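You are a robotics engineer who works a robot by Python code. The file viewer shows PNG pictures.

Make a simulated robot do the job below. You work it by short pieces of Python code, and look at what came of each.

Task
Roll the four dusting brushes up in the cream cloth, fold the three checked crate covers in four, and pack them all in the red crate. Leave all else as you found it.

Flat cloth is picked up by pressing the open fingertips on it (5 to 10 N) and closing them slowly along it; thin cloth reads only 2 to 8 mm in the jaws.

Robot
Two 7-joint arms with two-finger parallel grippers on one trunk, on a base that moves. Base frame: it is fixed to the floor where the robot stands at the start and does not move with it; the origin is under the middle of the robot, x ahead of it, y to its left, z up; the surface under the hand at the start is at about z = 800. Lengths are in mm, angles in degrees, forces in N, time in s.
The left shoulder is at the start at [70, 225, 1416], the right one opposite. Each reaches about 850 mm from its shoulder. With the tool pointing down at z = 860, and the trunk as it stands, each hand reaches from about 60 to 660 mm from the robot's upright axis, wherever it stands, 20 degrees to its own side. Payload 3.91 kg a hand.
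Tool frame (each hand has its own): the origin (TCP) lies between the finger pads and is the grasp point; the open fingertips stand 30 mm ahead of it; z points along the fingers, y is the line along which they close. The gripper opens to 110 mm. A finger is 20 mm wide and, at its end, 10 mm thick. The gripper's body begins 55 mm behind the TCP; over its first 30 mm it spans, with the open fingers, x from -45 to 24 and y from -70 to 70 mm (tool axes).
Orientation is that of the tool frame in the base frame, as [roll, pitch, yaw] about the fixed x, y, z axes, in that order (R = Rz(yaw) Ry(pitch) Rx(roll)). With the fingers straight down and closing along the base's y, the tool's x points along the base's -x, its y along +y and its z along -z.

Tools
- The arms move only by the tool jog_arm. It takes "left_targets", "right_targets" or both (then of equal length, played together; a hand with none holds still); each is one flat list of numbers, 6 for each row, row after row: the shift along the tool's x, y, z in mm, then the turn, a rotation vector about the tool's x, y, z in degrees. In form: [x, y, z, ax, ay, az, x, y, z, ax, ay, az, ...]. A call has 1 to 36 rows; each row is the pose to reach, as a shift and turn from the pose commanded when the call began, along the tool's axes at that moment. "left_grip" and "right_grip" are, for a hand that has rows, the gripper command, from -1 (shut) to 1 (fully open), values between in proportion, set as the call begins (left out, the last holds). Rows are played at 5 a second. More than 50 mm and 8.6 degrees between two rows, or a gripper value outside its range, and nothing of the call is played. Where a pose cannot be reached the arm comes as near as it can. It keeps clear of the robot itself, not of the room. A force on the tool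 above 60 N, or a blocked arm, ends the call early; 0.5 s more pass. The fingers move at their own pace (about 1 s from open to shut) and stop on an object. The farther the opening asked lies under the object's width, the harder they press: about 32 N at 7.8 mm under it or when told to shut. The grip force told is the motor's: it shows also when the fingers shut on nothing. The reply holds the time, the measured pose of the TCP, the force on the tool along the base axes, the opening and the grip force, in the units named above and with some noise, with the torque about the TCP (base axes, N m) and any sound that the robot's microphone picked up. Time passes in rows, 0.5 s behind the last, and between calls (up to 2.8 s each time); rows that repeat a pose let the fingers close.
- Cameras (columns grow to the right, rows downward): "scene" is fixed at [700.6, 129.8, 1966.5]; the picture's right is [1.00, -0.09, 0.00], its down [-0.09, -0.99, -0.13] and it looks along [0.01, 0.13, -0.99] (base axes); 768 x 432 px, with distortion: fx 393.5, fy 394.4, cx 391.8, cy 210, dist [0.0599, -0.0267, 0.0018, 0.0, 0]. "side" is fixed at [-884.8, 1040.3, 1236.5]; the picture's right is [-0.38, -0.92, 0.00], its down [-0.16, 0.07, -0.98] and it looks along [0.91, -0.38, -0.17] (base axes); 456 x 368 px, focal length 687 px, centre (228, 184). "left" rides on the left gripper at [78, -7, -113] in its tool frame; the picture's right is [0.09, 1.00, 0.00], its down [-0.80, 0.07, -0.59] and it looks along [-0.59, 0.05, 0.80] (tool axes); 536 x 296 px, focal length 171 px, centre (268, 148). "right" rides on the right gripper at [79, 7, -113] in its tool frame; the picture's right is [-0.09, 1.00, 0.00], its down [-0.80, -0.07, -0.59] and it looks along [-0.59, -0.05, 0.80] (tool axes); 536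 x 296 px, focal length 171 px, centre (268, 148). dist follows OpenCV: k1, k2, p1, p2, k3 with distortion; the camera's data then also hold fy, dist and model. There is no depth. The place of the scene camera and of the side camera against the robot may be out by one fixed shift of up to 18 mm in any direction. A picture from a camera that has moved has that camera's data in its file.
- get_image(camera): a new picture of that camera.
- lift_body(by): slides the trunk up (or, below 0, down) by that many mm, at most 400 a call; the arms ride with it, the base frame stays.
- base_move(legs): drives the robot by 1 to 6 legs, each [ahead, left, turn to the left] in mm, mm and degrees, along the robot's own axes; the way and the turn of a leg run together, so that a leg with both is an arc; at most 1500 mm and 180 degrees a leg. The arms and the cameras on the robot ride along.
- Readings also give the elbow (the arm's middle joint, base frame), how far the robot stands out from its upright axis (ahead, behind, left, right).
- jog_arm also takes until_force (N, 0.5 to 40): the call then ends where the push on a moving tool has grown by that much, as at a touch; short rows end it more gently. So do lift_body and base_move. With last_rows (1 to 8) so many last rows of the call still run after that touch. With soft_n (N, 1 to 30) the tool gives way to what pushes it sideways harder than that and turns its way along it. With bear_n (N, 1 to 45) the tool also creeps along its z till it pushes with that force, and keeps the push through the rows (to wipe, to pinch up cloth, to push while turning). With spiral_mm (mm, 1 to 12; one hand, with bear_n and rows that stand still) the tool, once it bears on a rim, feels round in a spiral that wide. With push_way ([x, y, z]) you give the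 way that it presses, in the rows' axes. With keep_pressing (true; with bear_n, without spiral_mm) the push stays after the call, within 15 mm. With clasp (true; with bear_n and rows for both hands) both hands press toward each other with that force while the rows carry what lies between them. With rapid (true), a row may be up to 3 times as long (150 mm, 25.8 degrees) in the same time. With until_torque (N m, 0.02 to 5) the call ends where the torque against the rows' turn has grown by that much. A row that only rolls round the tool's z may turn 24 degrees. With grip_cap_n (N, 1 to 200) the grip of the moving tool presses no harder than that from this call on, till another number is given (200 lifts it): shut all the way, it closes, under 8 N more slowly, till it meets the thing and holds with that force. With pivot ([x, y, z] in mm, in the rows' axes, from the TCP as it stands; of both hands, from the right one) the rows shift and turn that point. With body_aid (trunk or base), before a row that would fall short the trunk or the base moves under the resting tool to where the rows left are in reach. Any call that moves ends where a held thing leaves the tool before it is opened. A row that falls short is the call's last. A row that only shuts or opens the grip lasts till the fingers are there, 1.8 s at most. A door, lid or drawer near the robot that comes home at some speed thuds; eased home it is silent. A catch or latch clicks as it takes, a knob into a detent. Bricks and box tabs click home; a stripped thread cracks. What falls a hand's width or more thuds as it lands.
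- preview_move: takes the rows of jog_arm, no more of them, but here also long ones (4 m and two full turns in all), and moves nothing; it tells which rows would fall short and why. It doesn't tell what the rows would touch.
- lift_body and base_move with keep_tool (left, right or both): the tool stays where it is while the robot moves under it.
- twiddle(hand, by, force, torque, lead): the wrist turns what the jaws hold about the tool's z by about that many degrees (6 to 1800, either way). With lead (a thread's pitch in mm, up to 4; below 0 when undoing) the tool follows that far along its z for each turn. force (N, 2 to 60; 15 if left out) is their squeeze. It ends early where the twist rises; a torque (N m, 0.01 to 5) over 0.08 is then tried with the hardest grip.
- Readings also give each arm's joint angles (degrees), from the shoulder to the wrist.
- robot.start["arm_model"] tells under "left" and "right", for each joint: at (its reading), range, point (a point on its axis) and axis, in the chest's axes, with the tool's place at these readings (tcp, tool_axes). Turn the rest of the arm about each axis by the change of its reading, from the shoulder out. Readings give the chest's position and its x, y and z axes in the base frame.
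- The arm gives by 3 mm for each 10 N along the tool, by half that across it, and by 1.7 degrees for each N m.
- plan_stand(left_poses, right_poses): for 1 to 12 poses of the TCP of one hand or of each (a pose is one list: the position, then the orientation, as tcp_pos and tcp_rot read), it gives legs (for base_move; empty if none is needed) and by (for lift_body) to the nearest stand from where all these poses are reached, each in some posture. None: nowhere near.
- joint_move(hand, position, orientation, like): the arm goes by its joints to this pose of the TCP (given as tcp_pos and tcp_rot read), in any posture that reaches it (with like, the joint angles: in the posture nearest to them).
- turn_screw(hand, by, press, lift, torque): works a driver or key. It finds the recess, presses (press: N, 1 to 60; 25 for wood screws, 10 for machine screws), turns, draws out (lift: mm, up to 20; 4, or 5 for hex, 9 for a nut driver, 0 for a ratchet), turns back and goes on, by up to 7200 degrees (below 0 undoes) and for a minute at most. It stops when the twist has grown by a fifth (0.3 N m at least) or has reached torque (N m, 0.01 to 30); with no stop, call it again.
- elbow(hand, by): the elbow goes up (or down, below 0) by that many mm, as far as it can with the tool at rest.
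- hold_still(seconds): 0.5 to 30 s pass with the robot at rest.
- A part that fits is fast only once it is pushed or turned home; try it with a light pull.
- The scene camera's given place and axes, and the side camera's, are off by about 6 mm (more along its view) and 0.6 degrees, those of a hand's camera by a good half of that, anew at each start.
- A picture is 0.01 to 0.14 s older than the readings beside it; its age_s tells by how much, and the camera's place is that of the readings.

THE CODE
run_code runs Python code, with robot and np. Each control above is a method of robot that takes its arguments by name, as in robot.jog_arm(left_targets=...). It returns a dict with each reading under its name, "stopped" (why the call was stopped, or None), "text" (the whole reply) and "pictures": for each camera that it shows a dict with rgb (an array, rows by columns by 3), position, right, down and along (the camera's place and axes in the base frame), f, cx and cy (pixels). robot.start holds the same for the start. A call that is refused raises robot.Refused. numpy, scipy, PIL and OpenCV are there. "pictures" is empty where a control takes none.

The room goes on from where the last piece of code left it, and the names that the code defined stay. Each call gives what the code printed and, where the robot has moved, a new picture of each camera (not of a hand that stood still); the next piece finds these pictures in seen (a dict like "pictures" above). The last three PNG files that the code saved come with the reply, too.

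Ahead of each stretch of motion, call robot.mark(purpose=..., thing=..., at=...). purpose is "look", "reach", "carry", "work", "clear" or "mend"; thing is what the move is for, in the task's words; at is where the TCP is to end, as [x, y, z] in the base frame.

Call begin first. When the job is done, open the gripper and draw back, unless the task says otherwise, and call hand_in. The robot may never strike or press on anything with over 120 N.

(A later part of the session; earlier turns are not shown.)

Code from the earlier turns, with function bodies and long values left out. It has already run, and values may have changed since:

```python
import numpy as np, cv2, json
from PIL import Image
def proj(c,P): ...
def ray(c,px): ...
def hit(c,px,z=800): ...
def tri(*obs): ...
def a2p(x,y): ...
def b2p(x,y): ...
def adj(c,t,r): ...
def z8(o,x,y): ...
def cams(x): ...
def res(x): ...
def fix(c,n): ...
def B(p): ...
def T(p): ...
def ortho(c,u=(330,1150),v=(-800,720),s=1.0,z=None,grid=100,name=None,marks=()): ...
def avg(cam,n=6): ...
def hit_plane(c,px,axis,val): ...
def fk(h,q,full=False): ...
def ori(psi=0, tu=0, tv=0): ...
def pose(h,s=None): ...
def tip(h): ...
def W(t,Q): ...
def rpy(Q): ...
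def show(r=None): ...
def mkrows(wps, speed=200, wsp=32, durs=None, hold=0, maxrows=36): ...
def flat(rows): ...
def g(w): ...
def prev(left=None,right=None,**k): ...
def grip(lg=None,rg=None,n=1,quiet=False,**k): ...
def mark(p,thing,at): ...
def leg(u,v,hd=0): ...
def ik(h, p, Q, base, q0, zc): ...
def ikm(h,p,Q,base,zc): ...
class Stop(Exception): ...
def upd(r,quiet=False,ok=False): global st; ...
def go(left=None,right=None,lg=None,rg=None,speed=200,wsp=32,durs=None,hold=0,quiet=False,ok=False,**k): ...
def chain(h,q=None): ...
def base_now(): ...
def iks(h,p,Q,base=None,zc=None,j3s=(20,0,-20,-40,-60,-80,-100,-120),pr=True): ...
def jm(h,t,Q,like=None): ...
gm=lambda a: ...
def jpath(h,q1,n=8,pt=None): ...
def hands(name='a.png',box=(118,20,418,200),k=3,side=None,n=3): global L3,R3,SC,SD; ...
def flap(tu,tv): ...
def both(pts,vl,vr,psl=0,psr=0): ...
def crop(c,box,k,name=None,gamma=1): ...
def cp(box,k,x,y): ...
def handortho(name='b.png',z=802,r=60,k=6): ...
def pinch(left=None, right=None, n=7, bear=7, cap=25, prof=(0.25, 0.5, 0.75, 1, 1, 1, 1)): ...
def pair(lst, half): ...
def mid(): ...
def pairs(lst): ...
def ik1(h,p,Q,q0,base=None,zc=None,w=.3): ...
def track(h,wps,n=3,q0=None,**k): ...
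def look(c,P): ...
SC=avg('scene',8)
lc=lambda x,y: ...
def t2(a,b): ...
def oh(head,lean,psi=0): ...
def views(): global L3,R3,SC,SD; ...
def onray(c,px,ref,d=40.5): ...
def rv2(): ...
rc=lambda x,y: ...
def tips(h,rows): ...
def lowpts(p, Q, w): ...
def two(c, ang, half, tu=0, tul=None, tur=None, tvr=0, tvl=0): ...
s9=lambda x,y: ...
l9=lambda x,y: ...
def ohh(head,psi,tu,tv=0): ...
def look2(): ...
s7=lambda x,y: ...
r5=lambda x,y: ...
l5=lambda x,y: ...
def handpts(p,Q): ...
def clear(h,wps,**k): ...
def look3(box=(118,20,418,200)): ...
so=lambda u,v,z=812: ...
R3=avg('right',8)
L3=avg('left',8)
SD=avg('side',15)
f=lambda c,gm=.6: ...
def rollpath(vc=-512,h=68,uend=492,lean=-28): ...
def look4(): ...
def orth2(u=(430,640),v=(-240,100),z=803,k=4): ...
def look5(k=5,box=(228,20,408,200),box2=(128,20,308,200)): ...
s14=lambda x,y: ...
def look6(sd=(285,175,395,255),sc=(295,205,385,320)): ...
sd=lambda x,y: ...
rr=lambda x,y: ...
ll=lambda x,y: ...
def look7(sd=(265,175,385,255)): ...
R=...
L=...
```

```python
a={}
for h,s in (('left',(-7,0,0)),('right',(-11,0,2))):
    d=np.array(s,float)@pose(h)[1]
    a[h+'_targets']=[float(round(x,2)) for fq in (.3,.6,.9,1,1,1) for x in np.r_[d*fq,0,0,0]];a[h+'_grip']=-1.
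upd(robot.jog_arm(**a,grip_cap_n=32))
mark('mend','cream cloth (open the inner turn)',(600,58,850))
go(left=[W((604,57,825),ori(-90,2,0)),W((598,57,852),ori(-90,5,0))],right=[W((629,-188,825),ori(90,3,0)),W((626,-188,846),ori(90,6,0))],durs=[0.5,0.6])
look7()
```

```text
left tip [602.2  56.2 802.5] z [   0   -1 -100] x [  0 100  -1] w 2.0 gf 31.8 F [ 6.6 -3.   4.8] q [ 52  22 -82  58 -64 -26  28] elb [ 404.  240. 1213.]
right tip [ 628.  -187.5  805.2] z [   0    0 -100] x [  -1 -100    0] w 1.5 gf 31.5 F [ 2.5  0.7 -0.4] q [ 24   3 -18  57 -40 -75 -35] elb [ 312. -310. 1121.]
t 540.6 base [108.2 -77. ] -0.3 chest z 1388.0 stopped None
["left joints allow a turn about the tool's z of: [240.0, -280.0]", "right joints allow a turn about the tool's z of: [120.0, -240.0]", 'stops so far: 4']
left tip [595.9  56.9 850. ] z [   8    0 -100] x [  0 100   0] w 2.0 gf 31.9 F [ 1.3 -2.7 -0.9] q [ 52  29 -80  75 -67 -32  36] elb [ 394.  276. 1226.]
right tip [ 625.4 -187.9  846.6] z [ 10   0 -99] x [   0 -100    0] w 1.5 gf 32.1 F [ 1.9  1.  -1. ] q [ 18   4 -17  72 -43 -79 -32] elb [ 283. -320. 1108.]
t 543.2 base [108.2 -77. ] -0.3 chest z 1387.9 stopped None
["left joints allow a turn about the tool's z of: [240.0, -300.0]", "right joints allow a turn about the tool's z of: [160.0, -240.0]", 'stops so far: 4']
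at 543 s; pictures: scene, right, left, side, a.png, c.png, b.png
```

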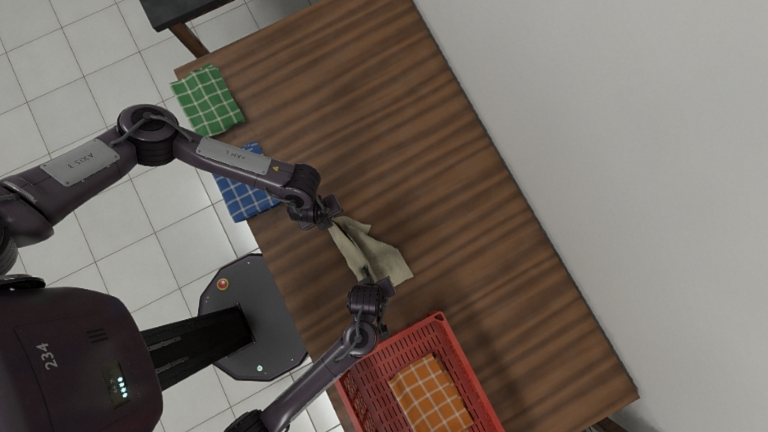

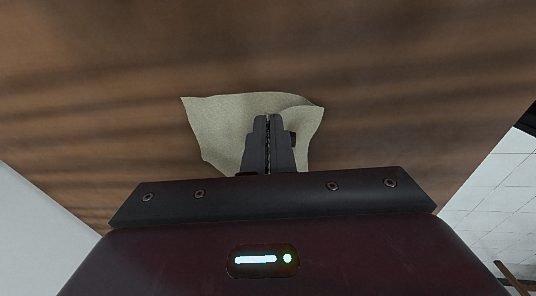

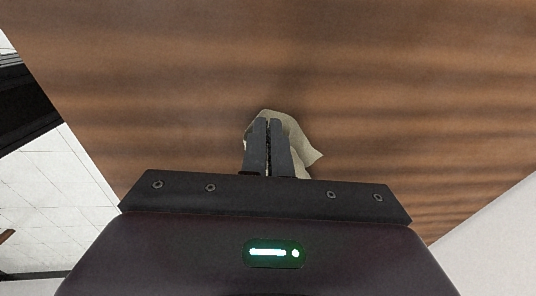

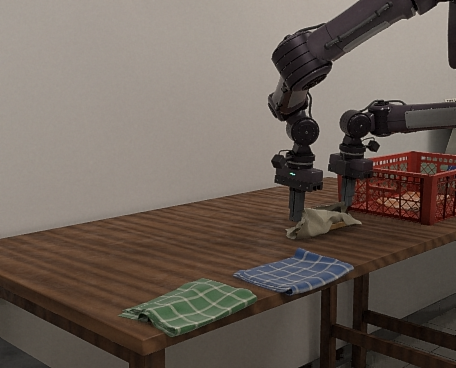

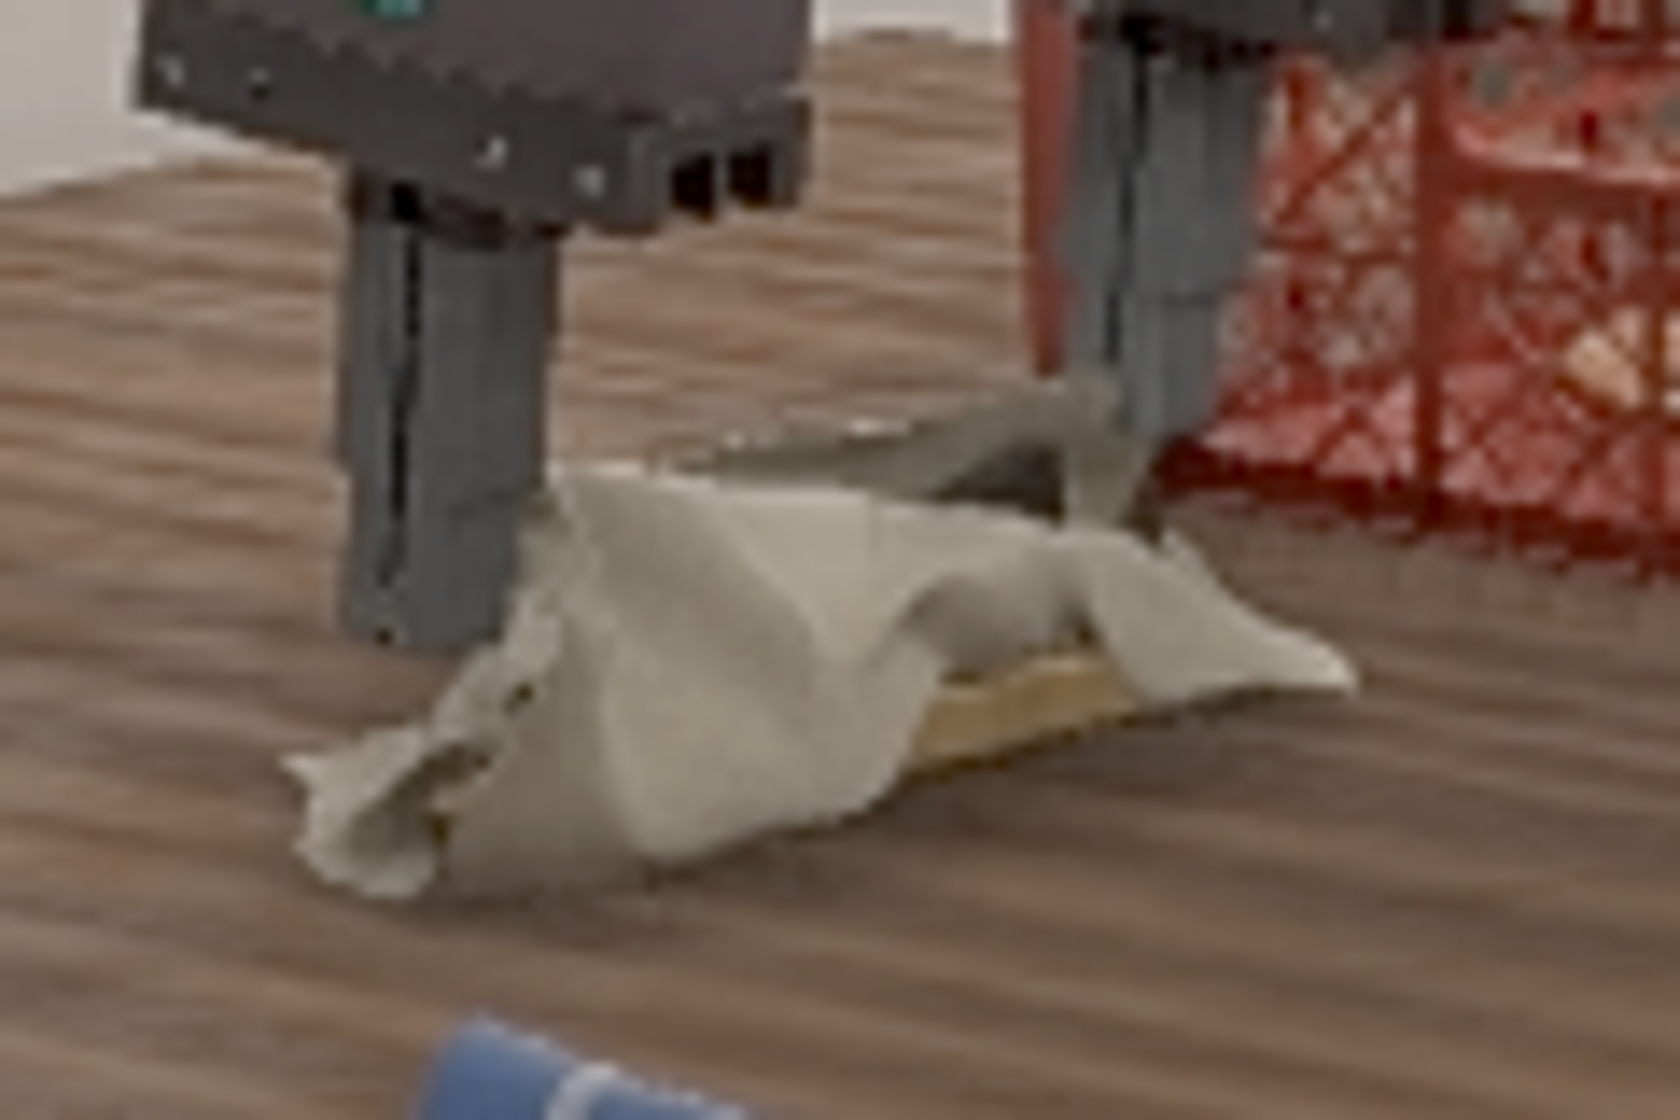

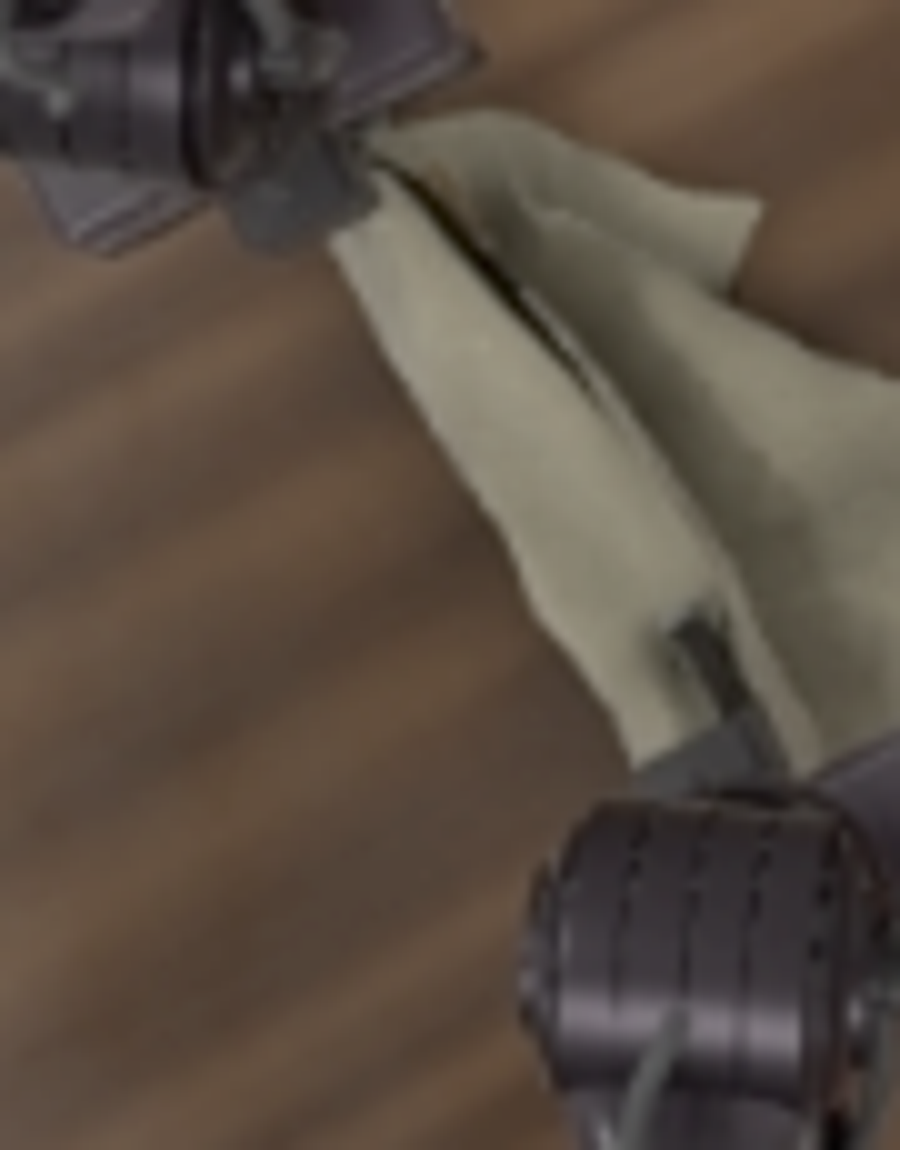

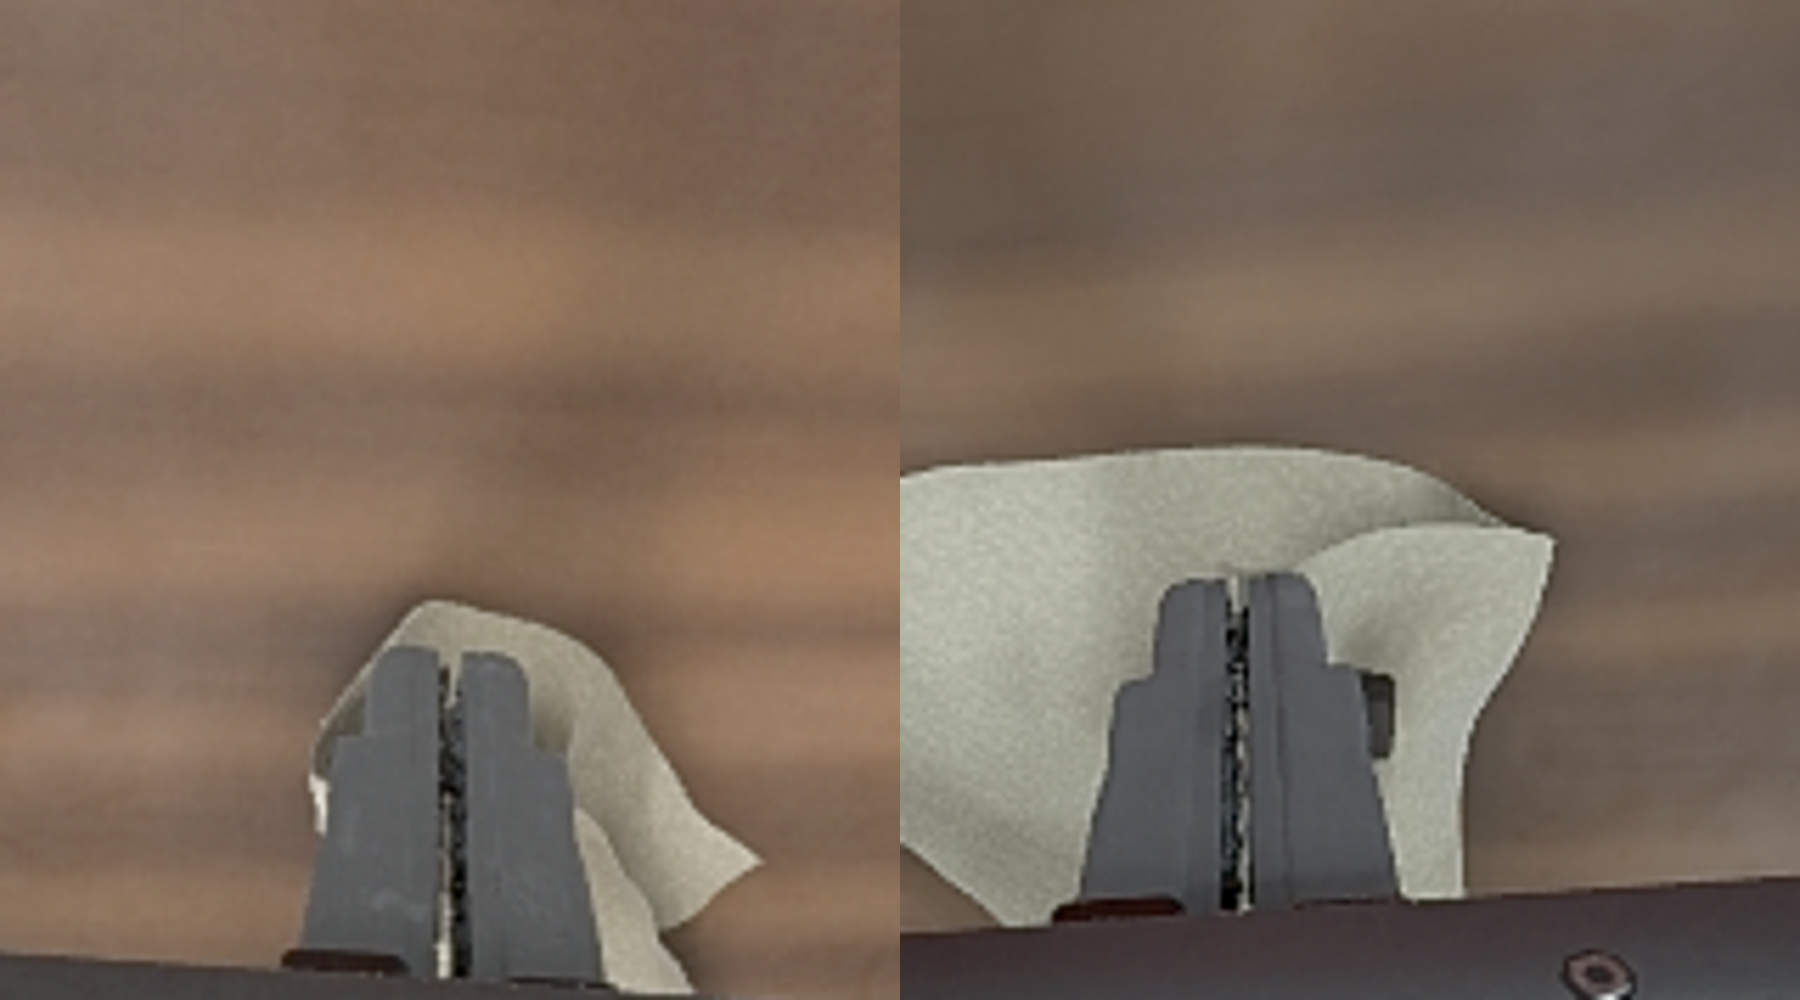

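```python
mark('mend','cream cloth (open the inner turn)',(530,50,830))
go(left=[W((565,54,853),ori(-90,4,0)),W((530,48,832),ori(-90,2,0))],right=[W((614,-187,864),ori(90,8,0)),W((596,-185,874),ori(90,10,0))],durs=[0.6,0.7])
look7()
```

```text
left tip [530.   48.6 832.1] z [   4    0 -100] x [  0 100   0] w 2.0 gf 32.0 F [ 3.7 -1.8 -0.3] q [ 48  32 -82  84 -67 -34  43] elb [ 377.  290. 1214.]
right tip [ 596.2 -184.3  873.8] z [ 17   0 -98] x [   0 -100    0] w 1.5 gf 31.6 F [ 1.7  0.6 -0.8] q [ 10   6 -17  87 -45 -82 -28] elb [ 243. -328. 1096.]
t 545.8 base [108.2 -77. ] -0.3 chest z 1387.7 stopped None
["left joints allow a turn about the tool's z of: [250.0, -300.0]", "right joints allow a turn about the tool's z of: [200.0, -250.0]", 'stops so far: 4']
at 546 s; pictures: scene, right, left, side, a.png, c.png, b.png
```

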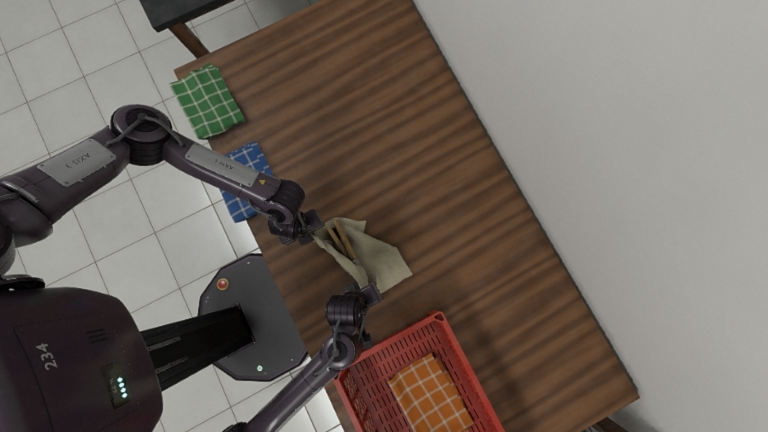

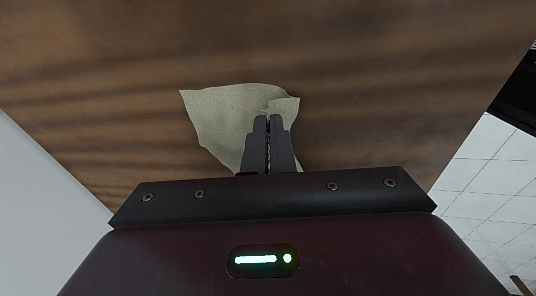

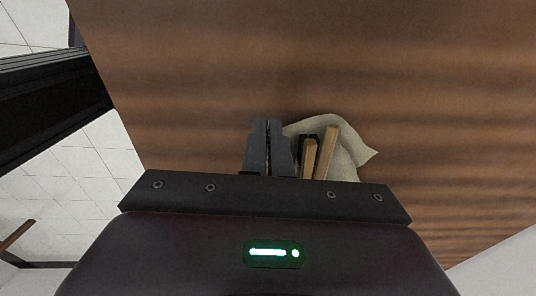

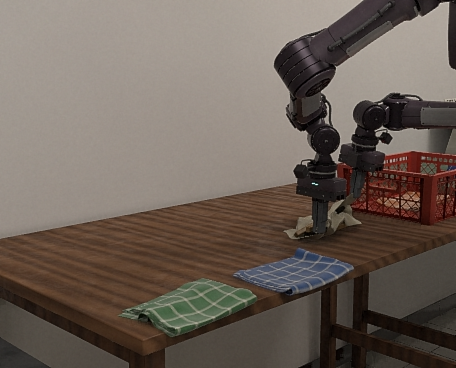

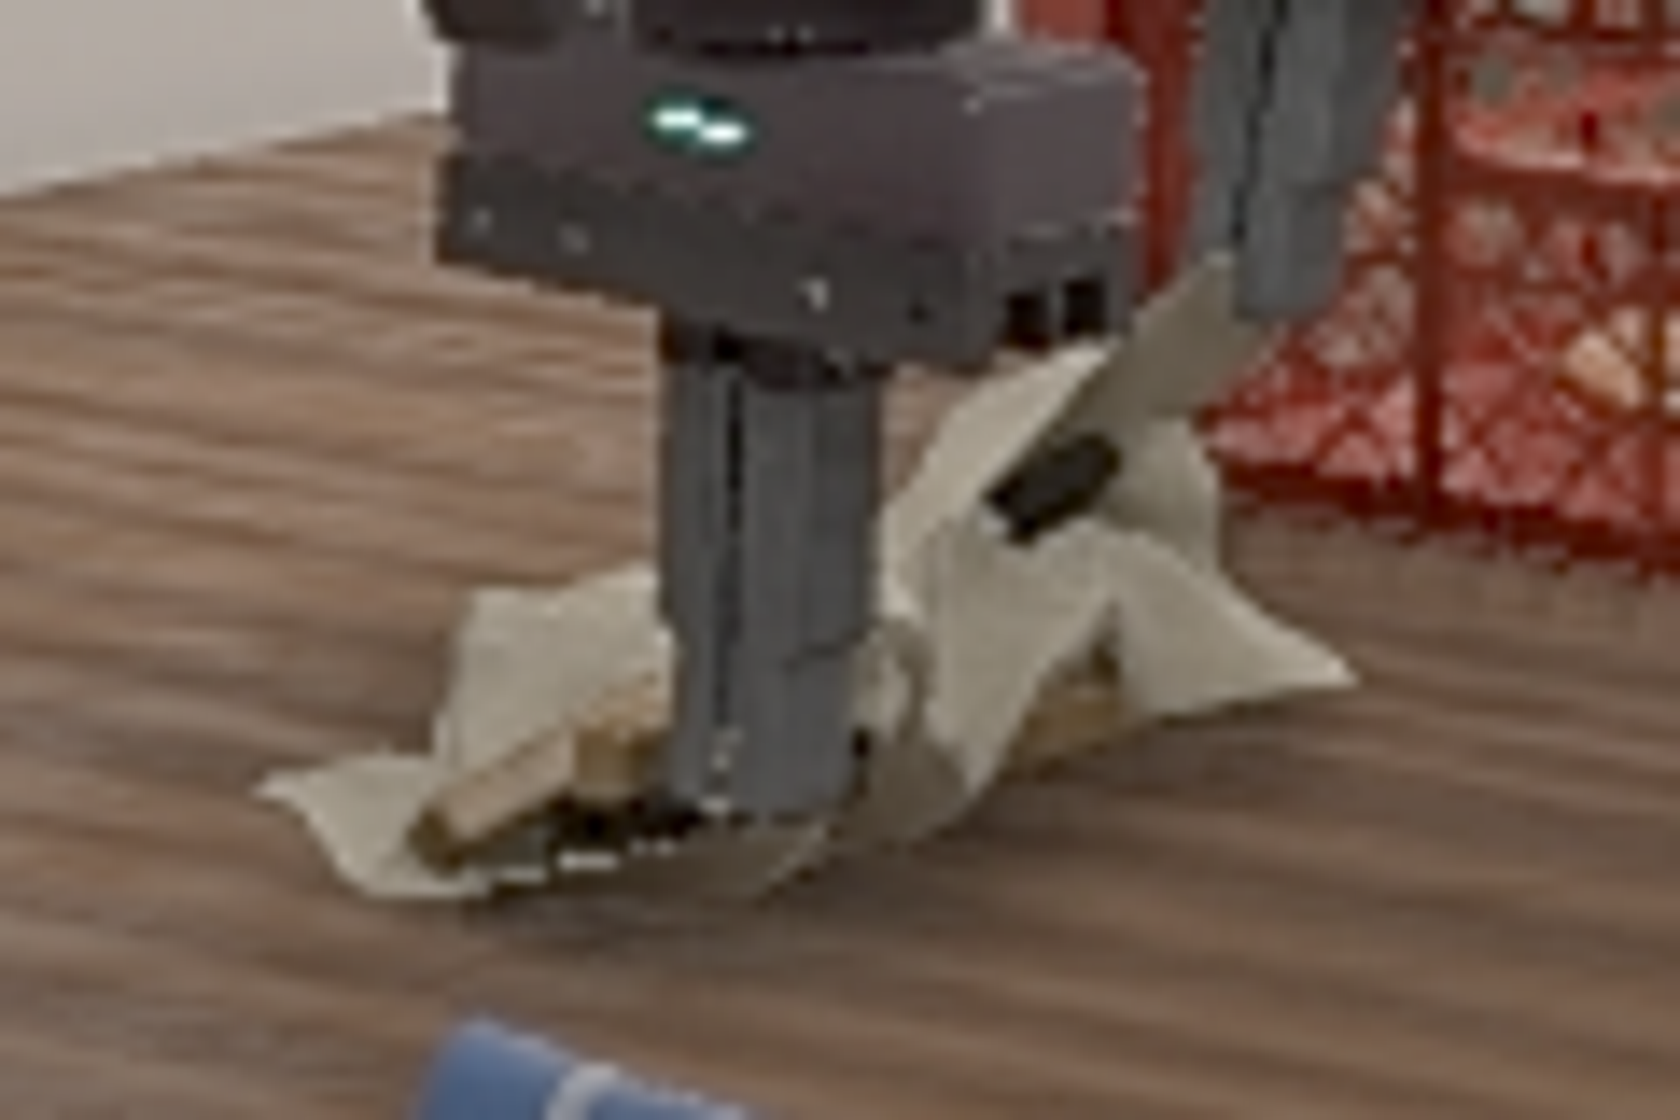

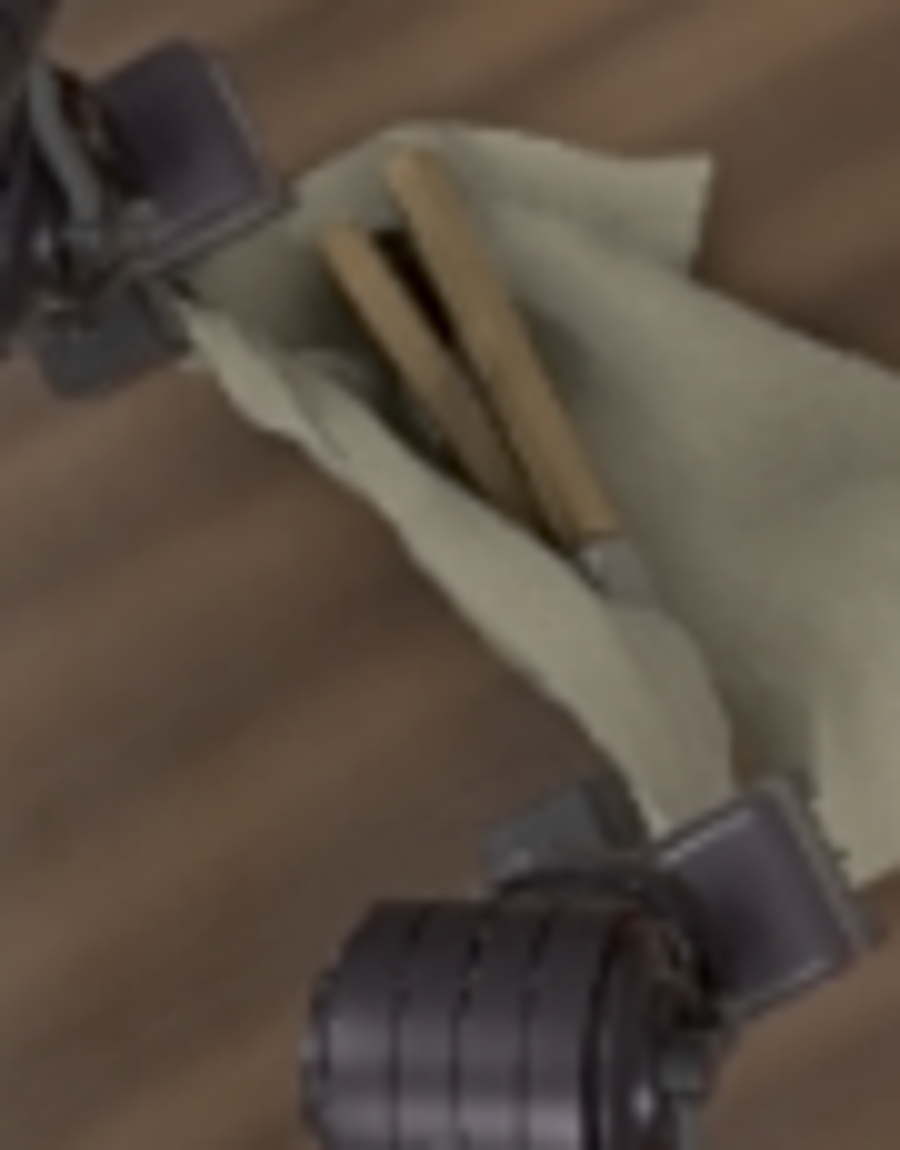

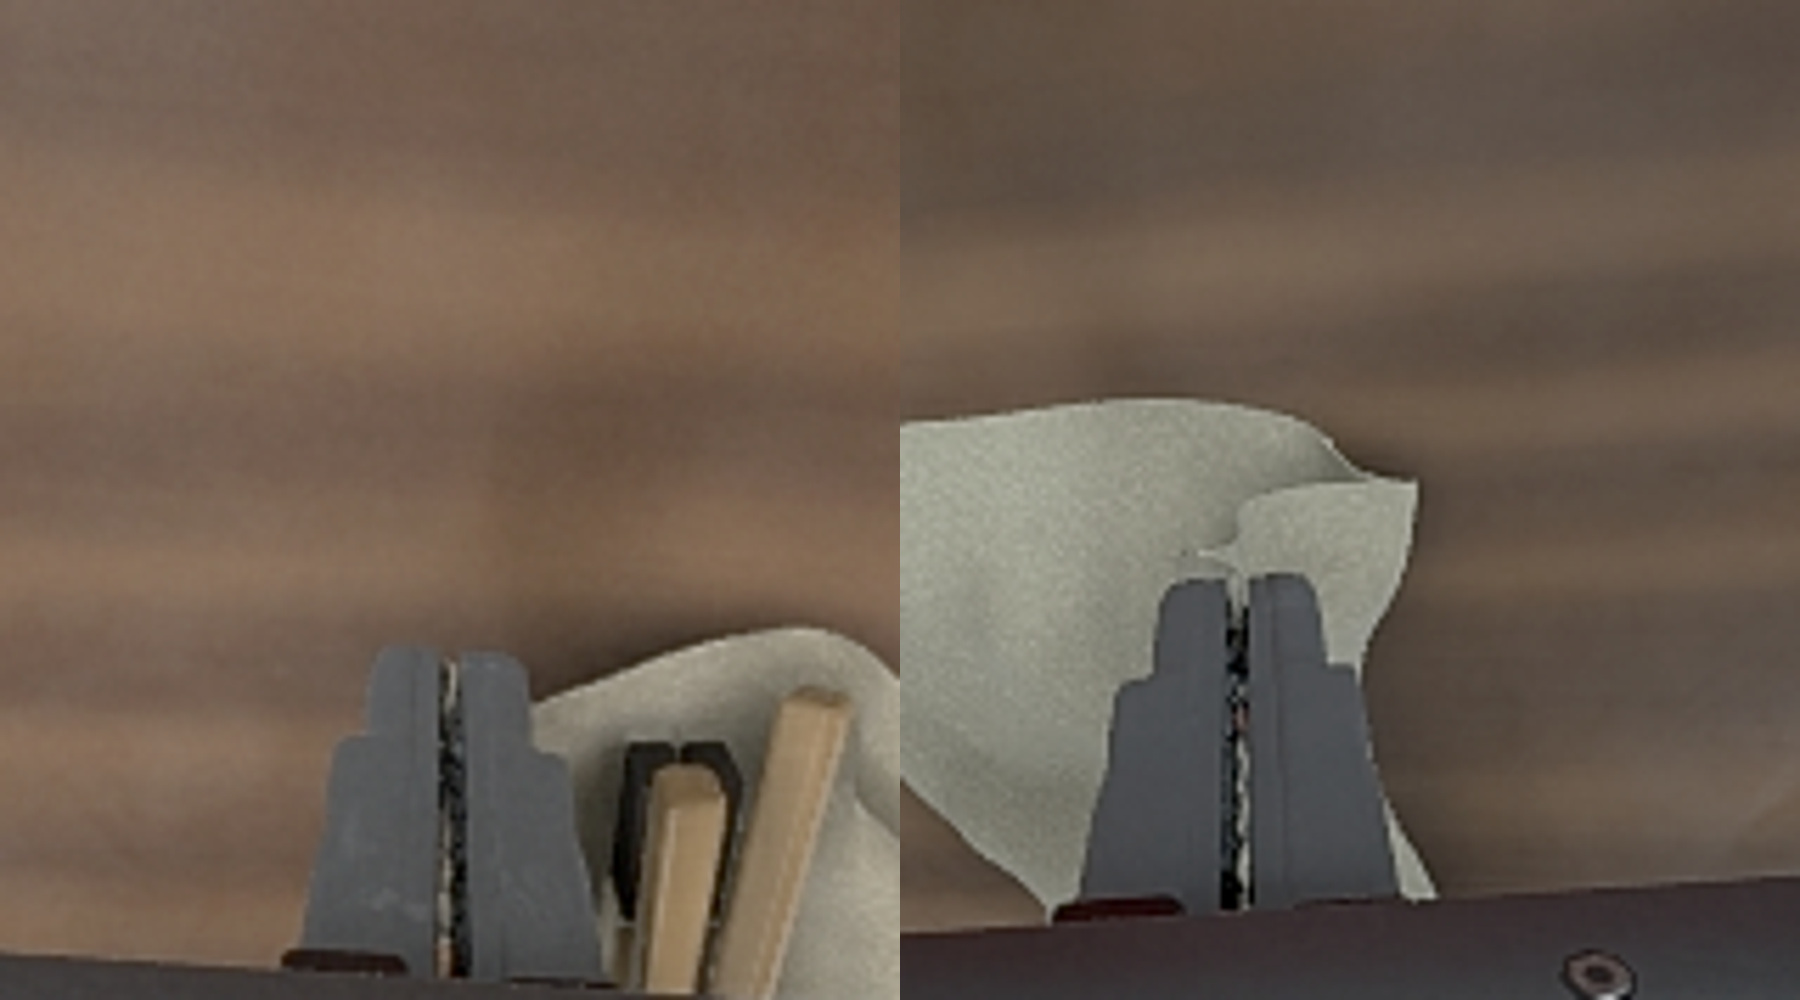

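```python
sd=lambda x,y:(265+x/14-.5,175+y/14-.5)
sc=lambda x,y:(295+x/10-.5,205+y/10-.5)
print('D tip',t2((L3,ll(815,705)),(SC,sc(408,158))),t2((L3,ll(815,705)),(SD,sd(432,835))))
print('C tip',t2((L3,ll(688,785)),(SC,sc(338,238))),t2((L3,ll(688,785)),(SD,sd(600,760))))
for z in (825,835):
    print(z,'D ferrule',np.round(T(hit(SC,sc(597,540),z))),'C',np.round(T(hit(SC,sc(500,495),z))))
print('D head',np.round(hit_plane(SD,sd(1015,515),0,605)),np.round(hit_plane(SD,sd(1095,455),0,605)))
I=Image.new('RGB',(1600,1100))
I.paste(ortho(SC,(520,740),(-230,90),5,z=822,grid=20),(0,0))
I.save('a.png')
crop(L3,(260,100,400,200),10,'b.png',gamma=.65)
```

```text
D tip (array([603.,  41., 814.]), array([0.6, 0.6])) (array([604.,  40., 811.]), array([1., 1.]))
C tip (array([577.,  29., 826.]), array([0.3, 0.3])) (array([576.,  31., 828.]), array([0.4, 0.4]))
825 D ferrule [604. -82. 825.] C [585. -58. 825.]
835 D ferrule [605. -82. 835.] C [586. -59. 835.]
D head [ 605. -124.  843.] [ 605. -148.  851.]
at 546 s; pictures: a.png, b.png
```

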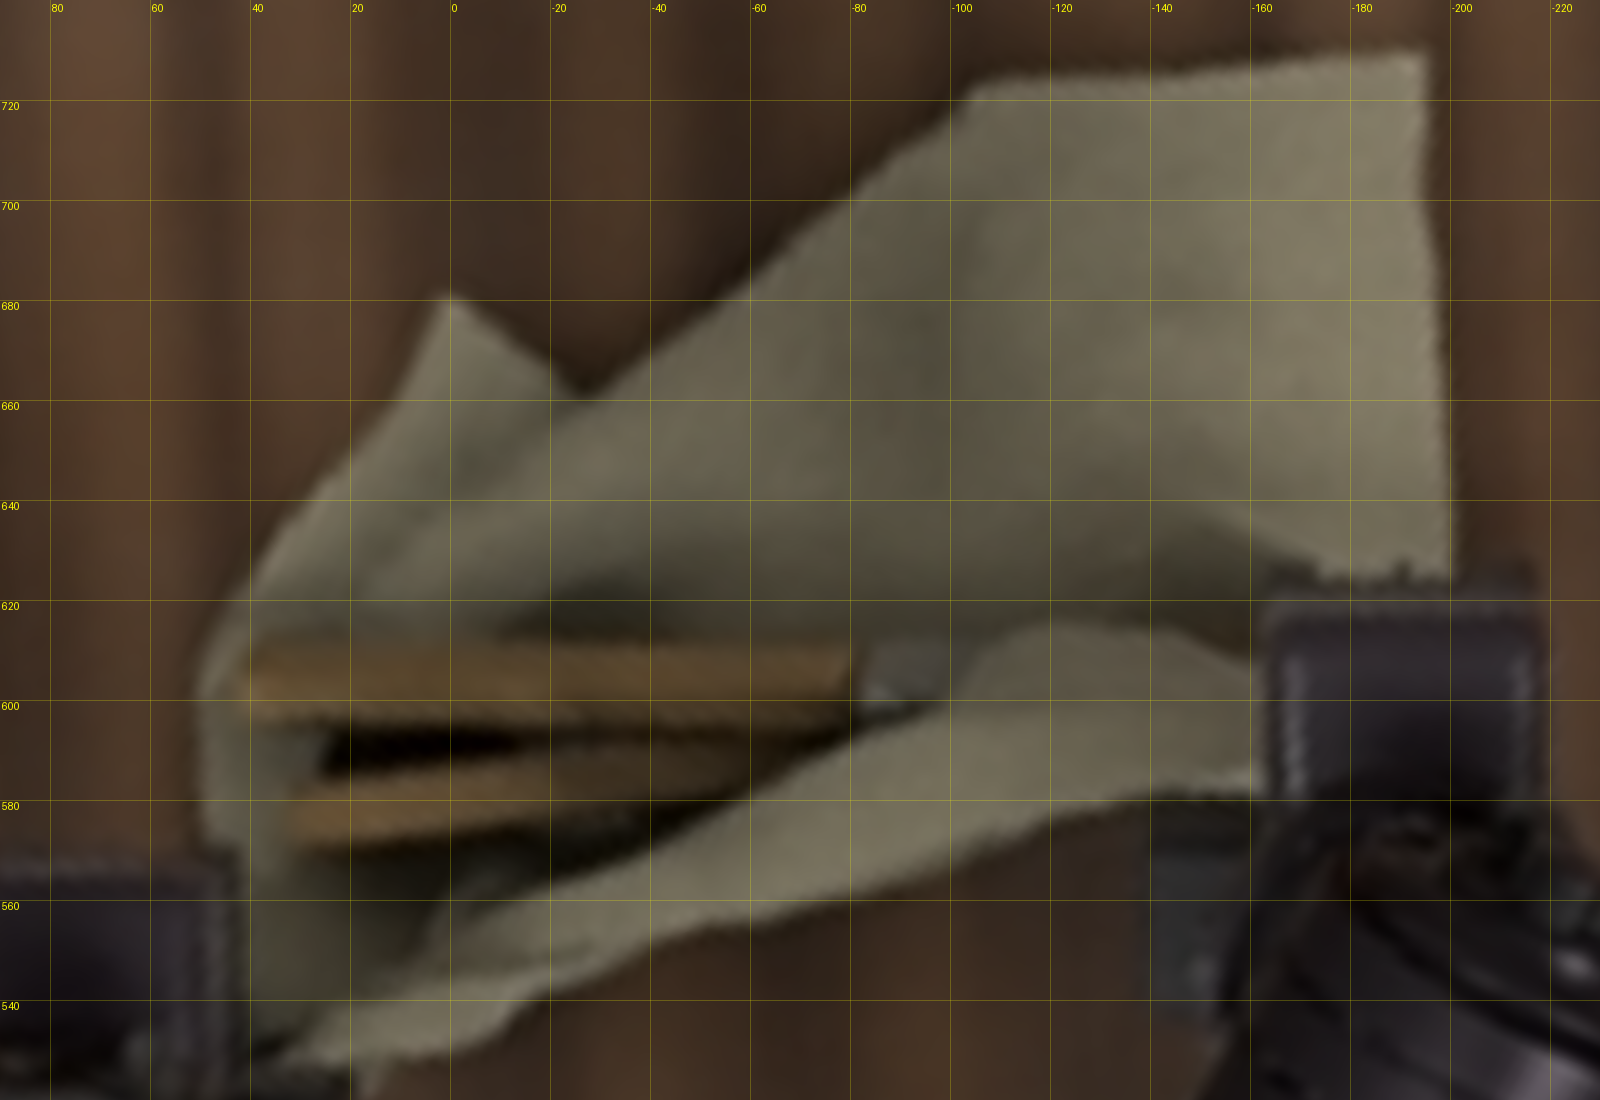

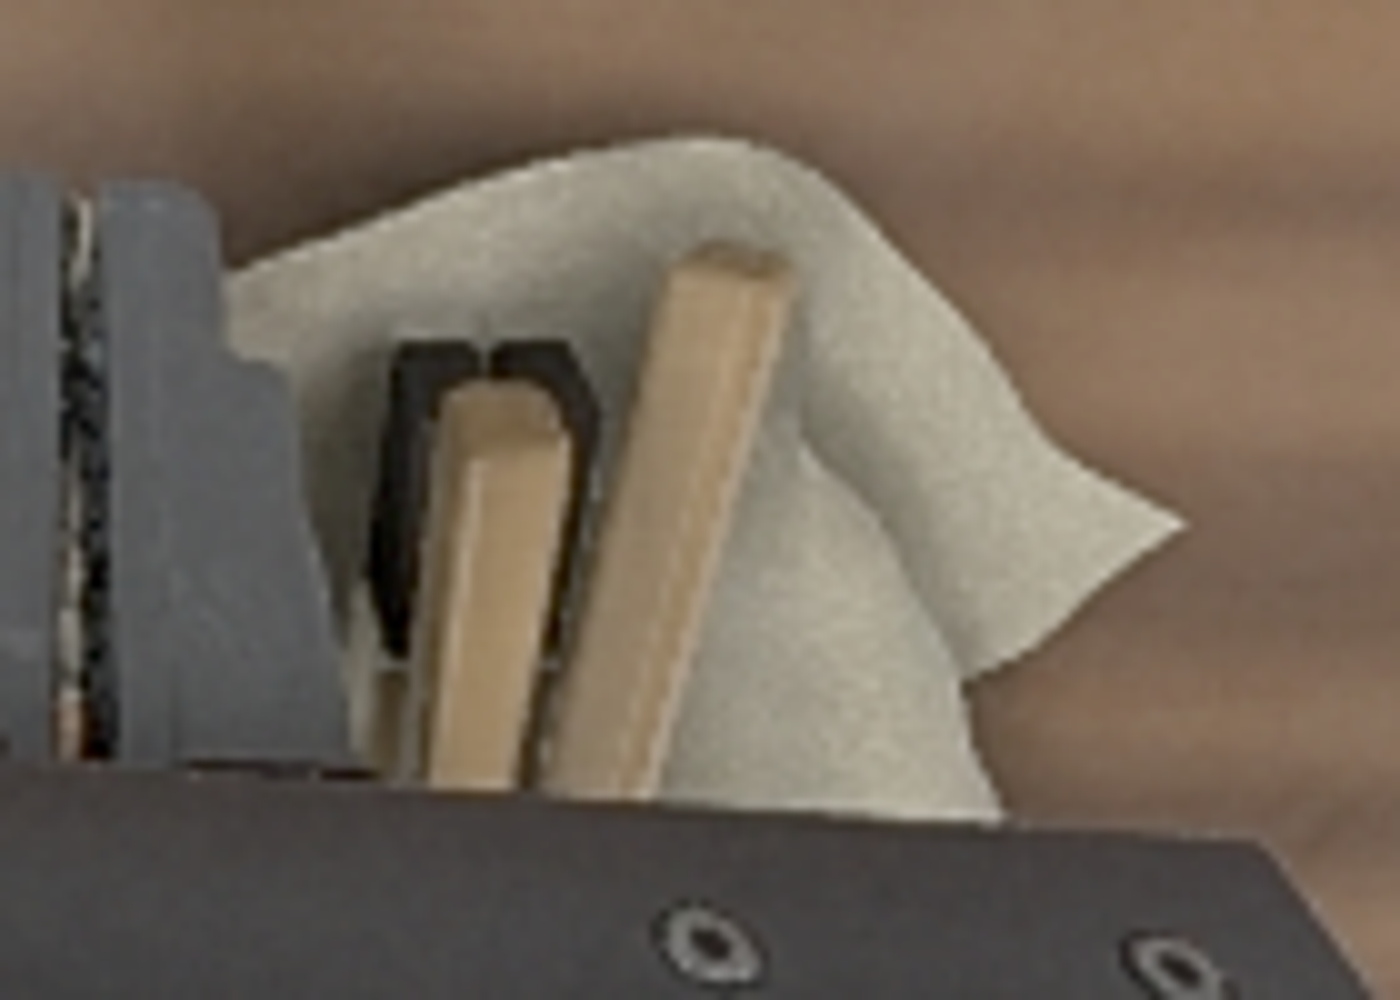

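```python
mark('mend','cream cloth (open the inner turn)',(505,48,810))
go(left=[W((515,48,822),ori(-90,2,0)),W((505,48,810),ori(-90,2,0))],durs=[0.3,0.4],quiet=True)
mark('mend','brushes (hold the handles down)',(596,-60,836))
go(left=[W((505,48,812),ori(-90,2,0)),W((510,46,850),ori(-90,3,-2)),W((570,-15,875),ori(-90,3,-10)),W((595,-56,858),ori(-90,2,-15)),W((596,-60,837),ori(-90,2,-15))],lg=10,durs=[0.5,0.4,0.6,0.5,0.6])
look7()
```

```text
left tip [596.  -60.  837.3] z [  4 -26 -97] x [  0  97 -26] w 9.9 gf 0.1 F [ 3.2 -3.1  4. ] q [ 50  19 -77  66 -59 -22  32] elb [ 401.  227. 1205.]
right tip [ 595.7 -185.   873.9] z [ 17   0 -98] x [   0 -100    0] w 1.5 gf 32.7 F [ 1.2  0.9 -0.6] q [  9   6 -17  87 -45 -82 -28] elb [ 243. -328. 1096.]
t 550.3 base [108.1 -77. ] -0.3 chest z 1387.8 stopped None
["left joints allow a turn about the tool's z of: [250.0, -220.0]", 'stops so far: 4']
at 552 s; pictures: scene, left, side, a.png, c.png, b.png
```

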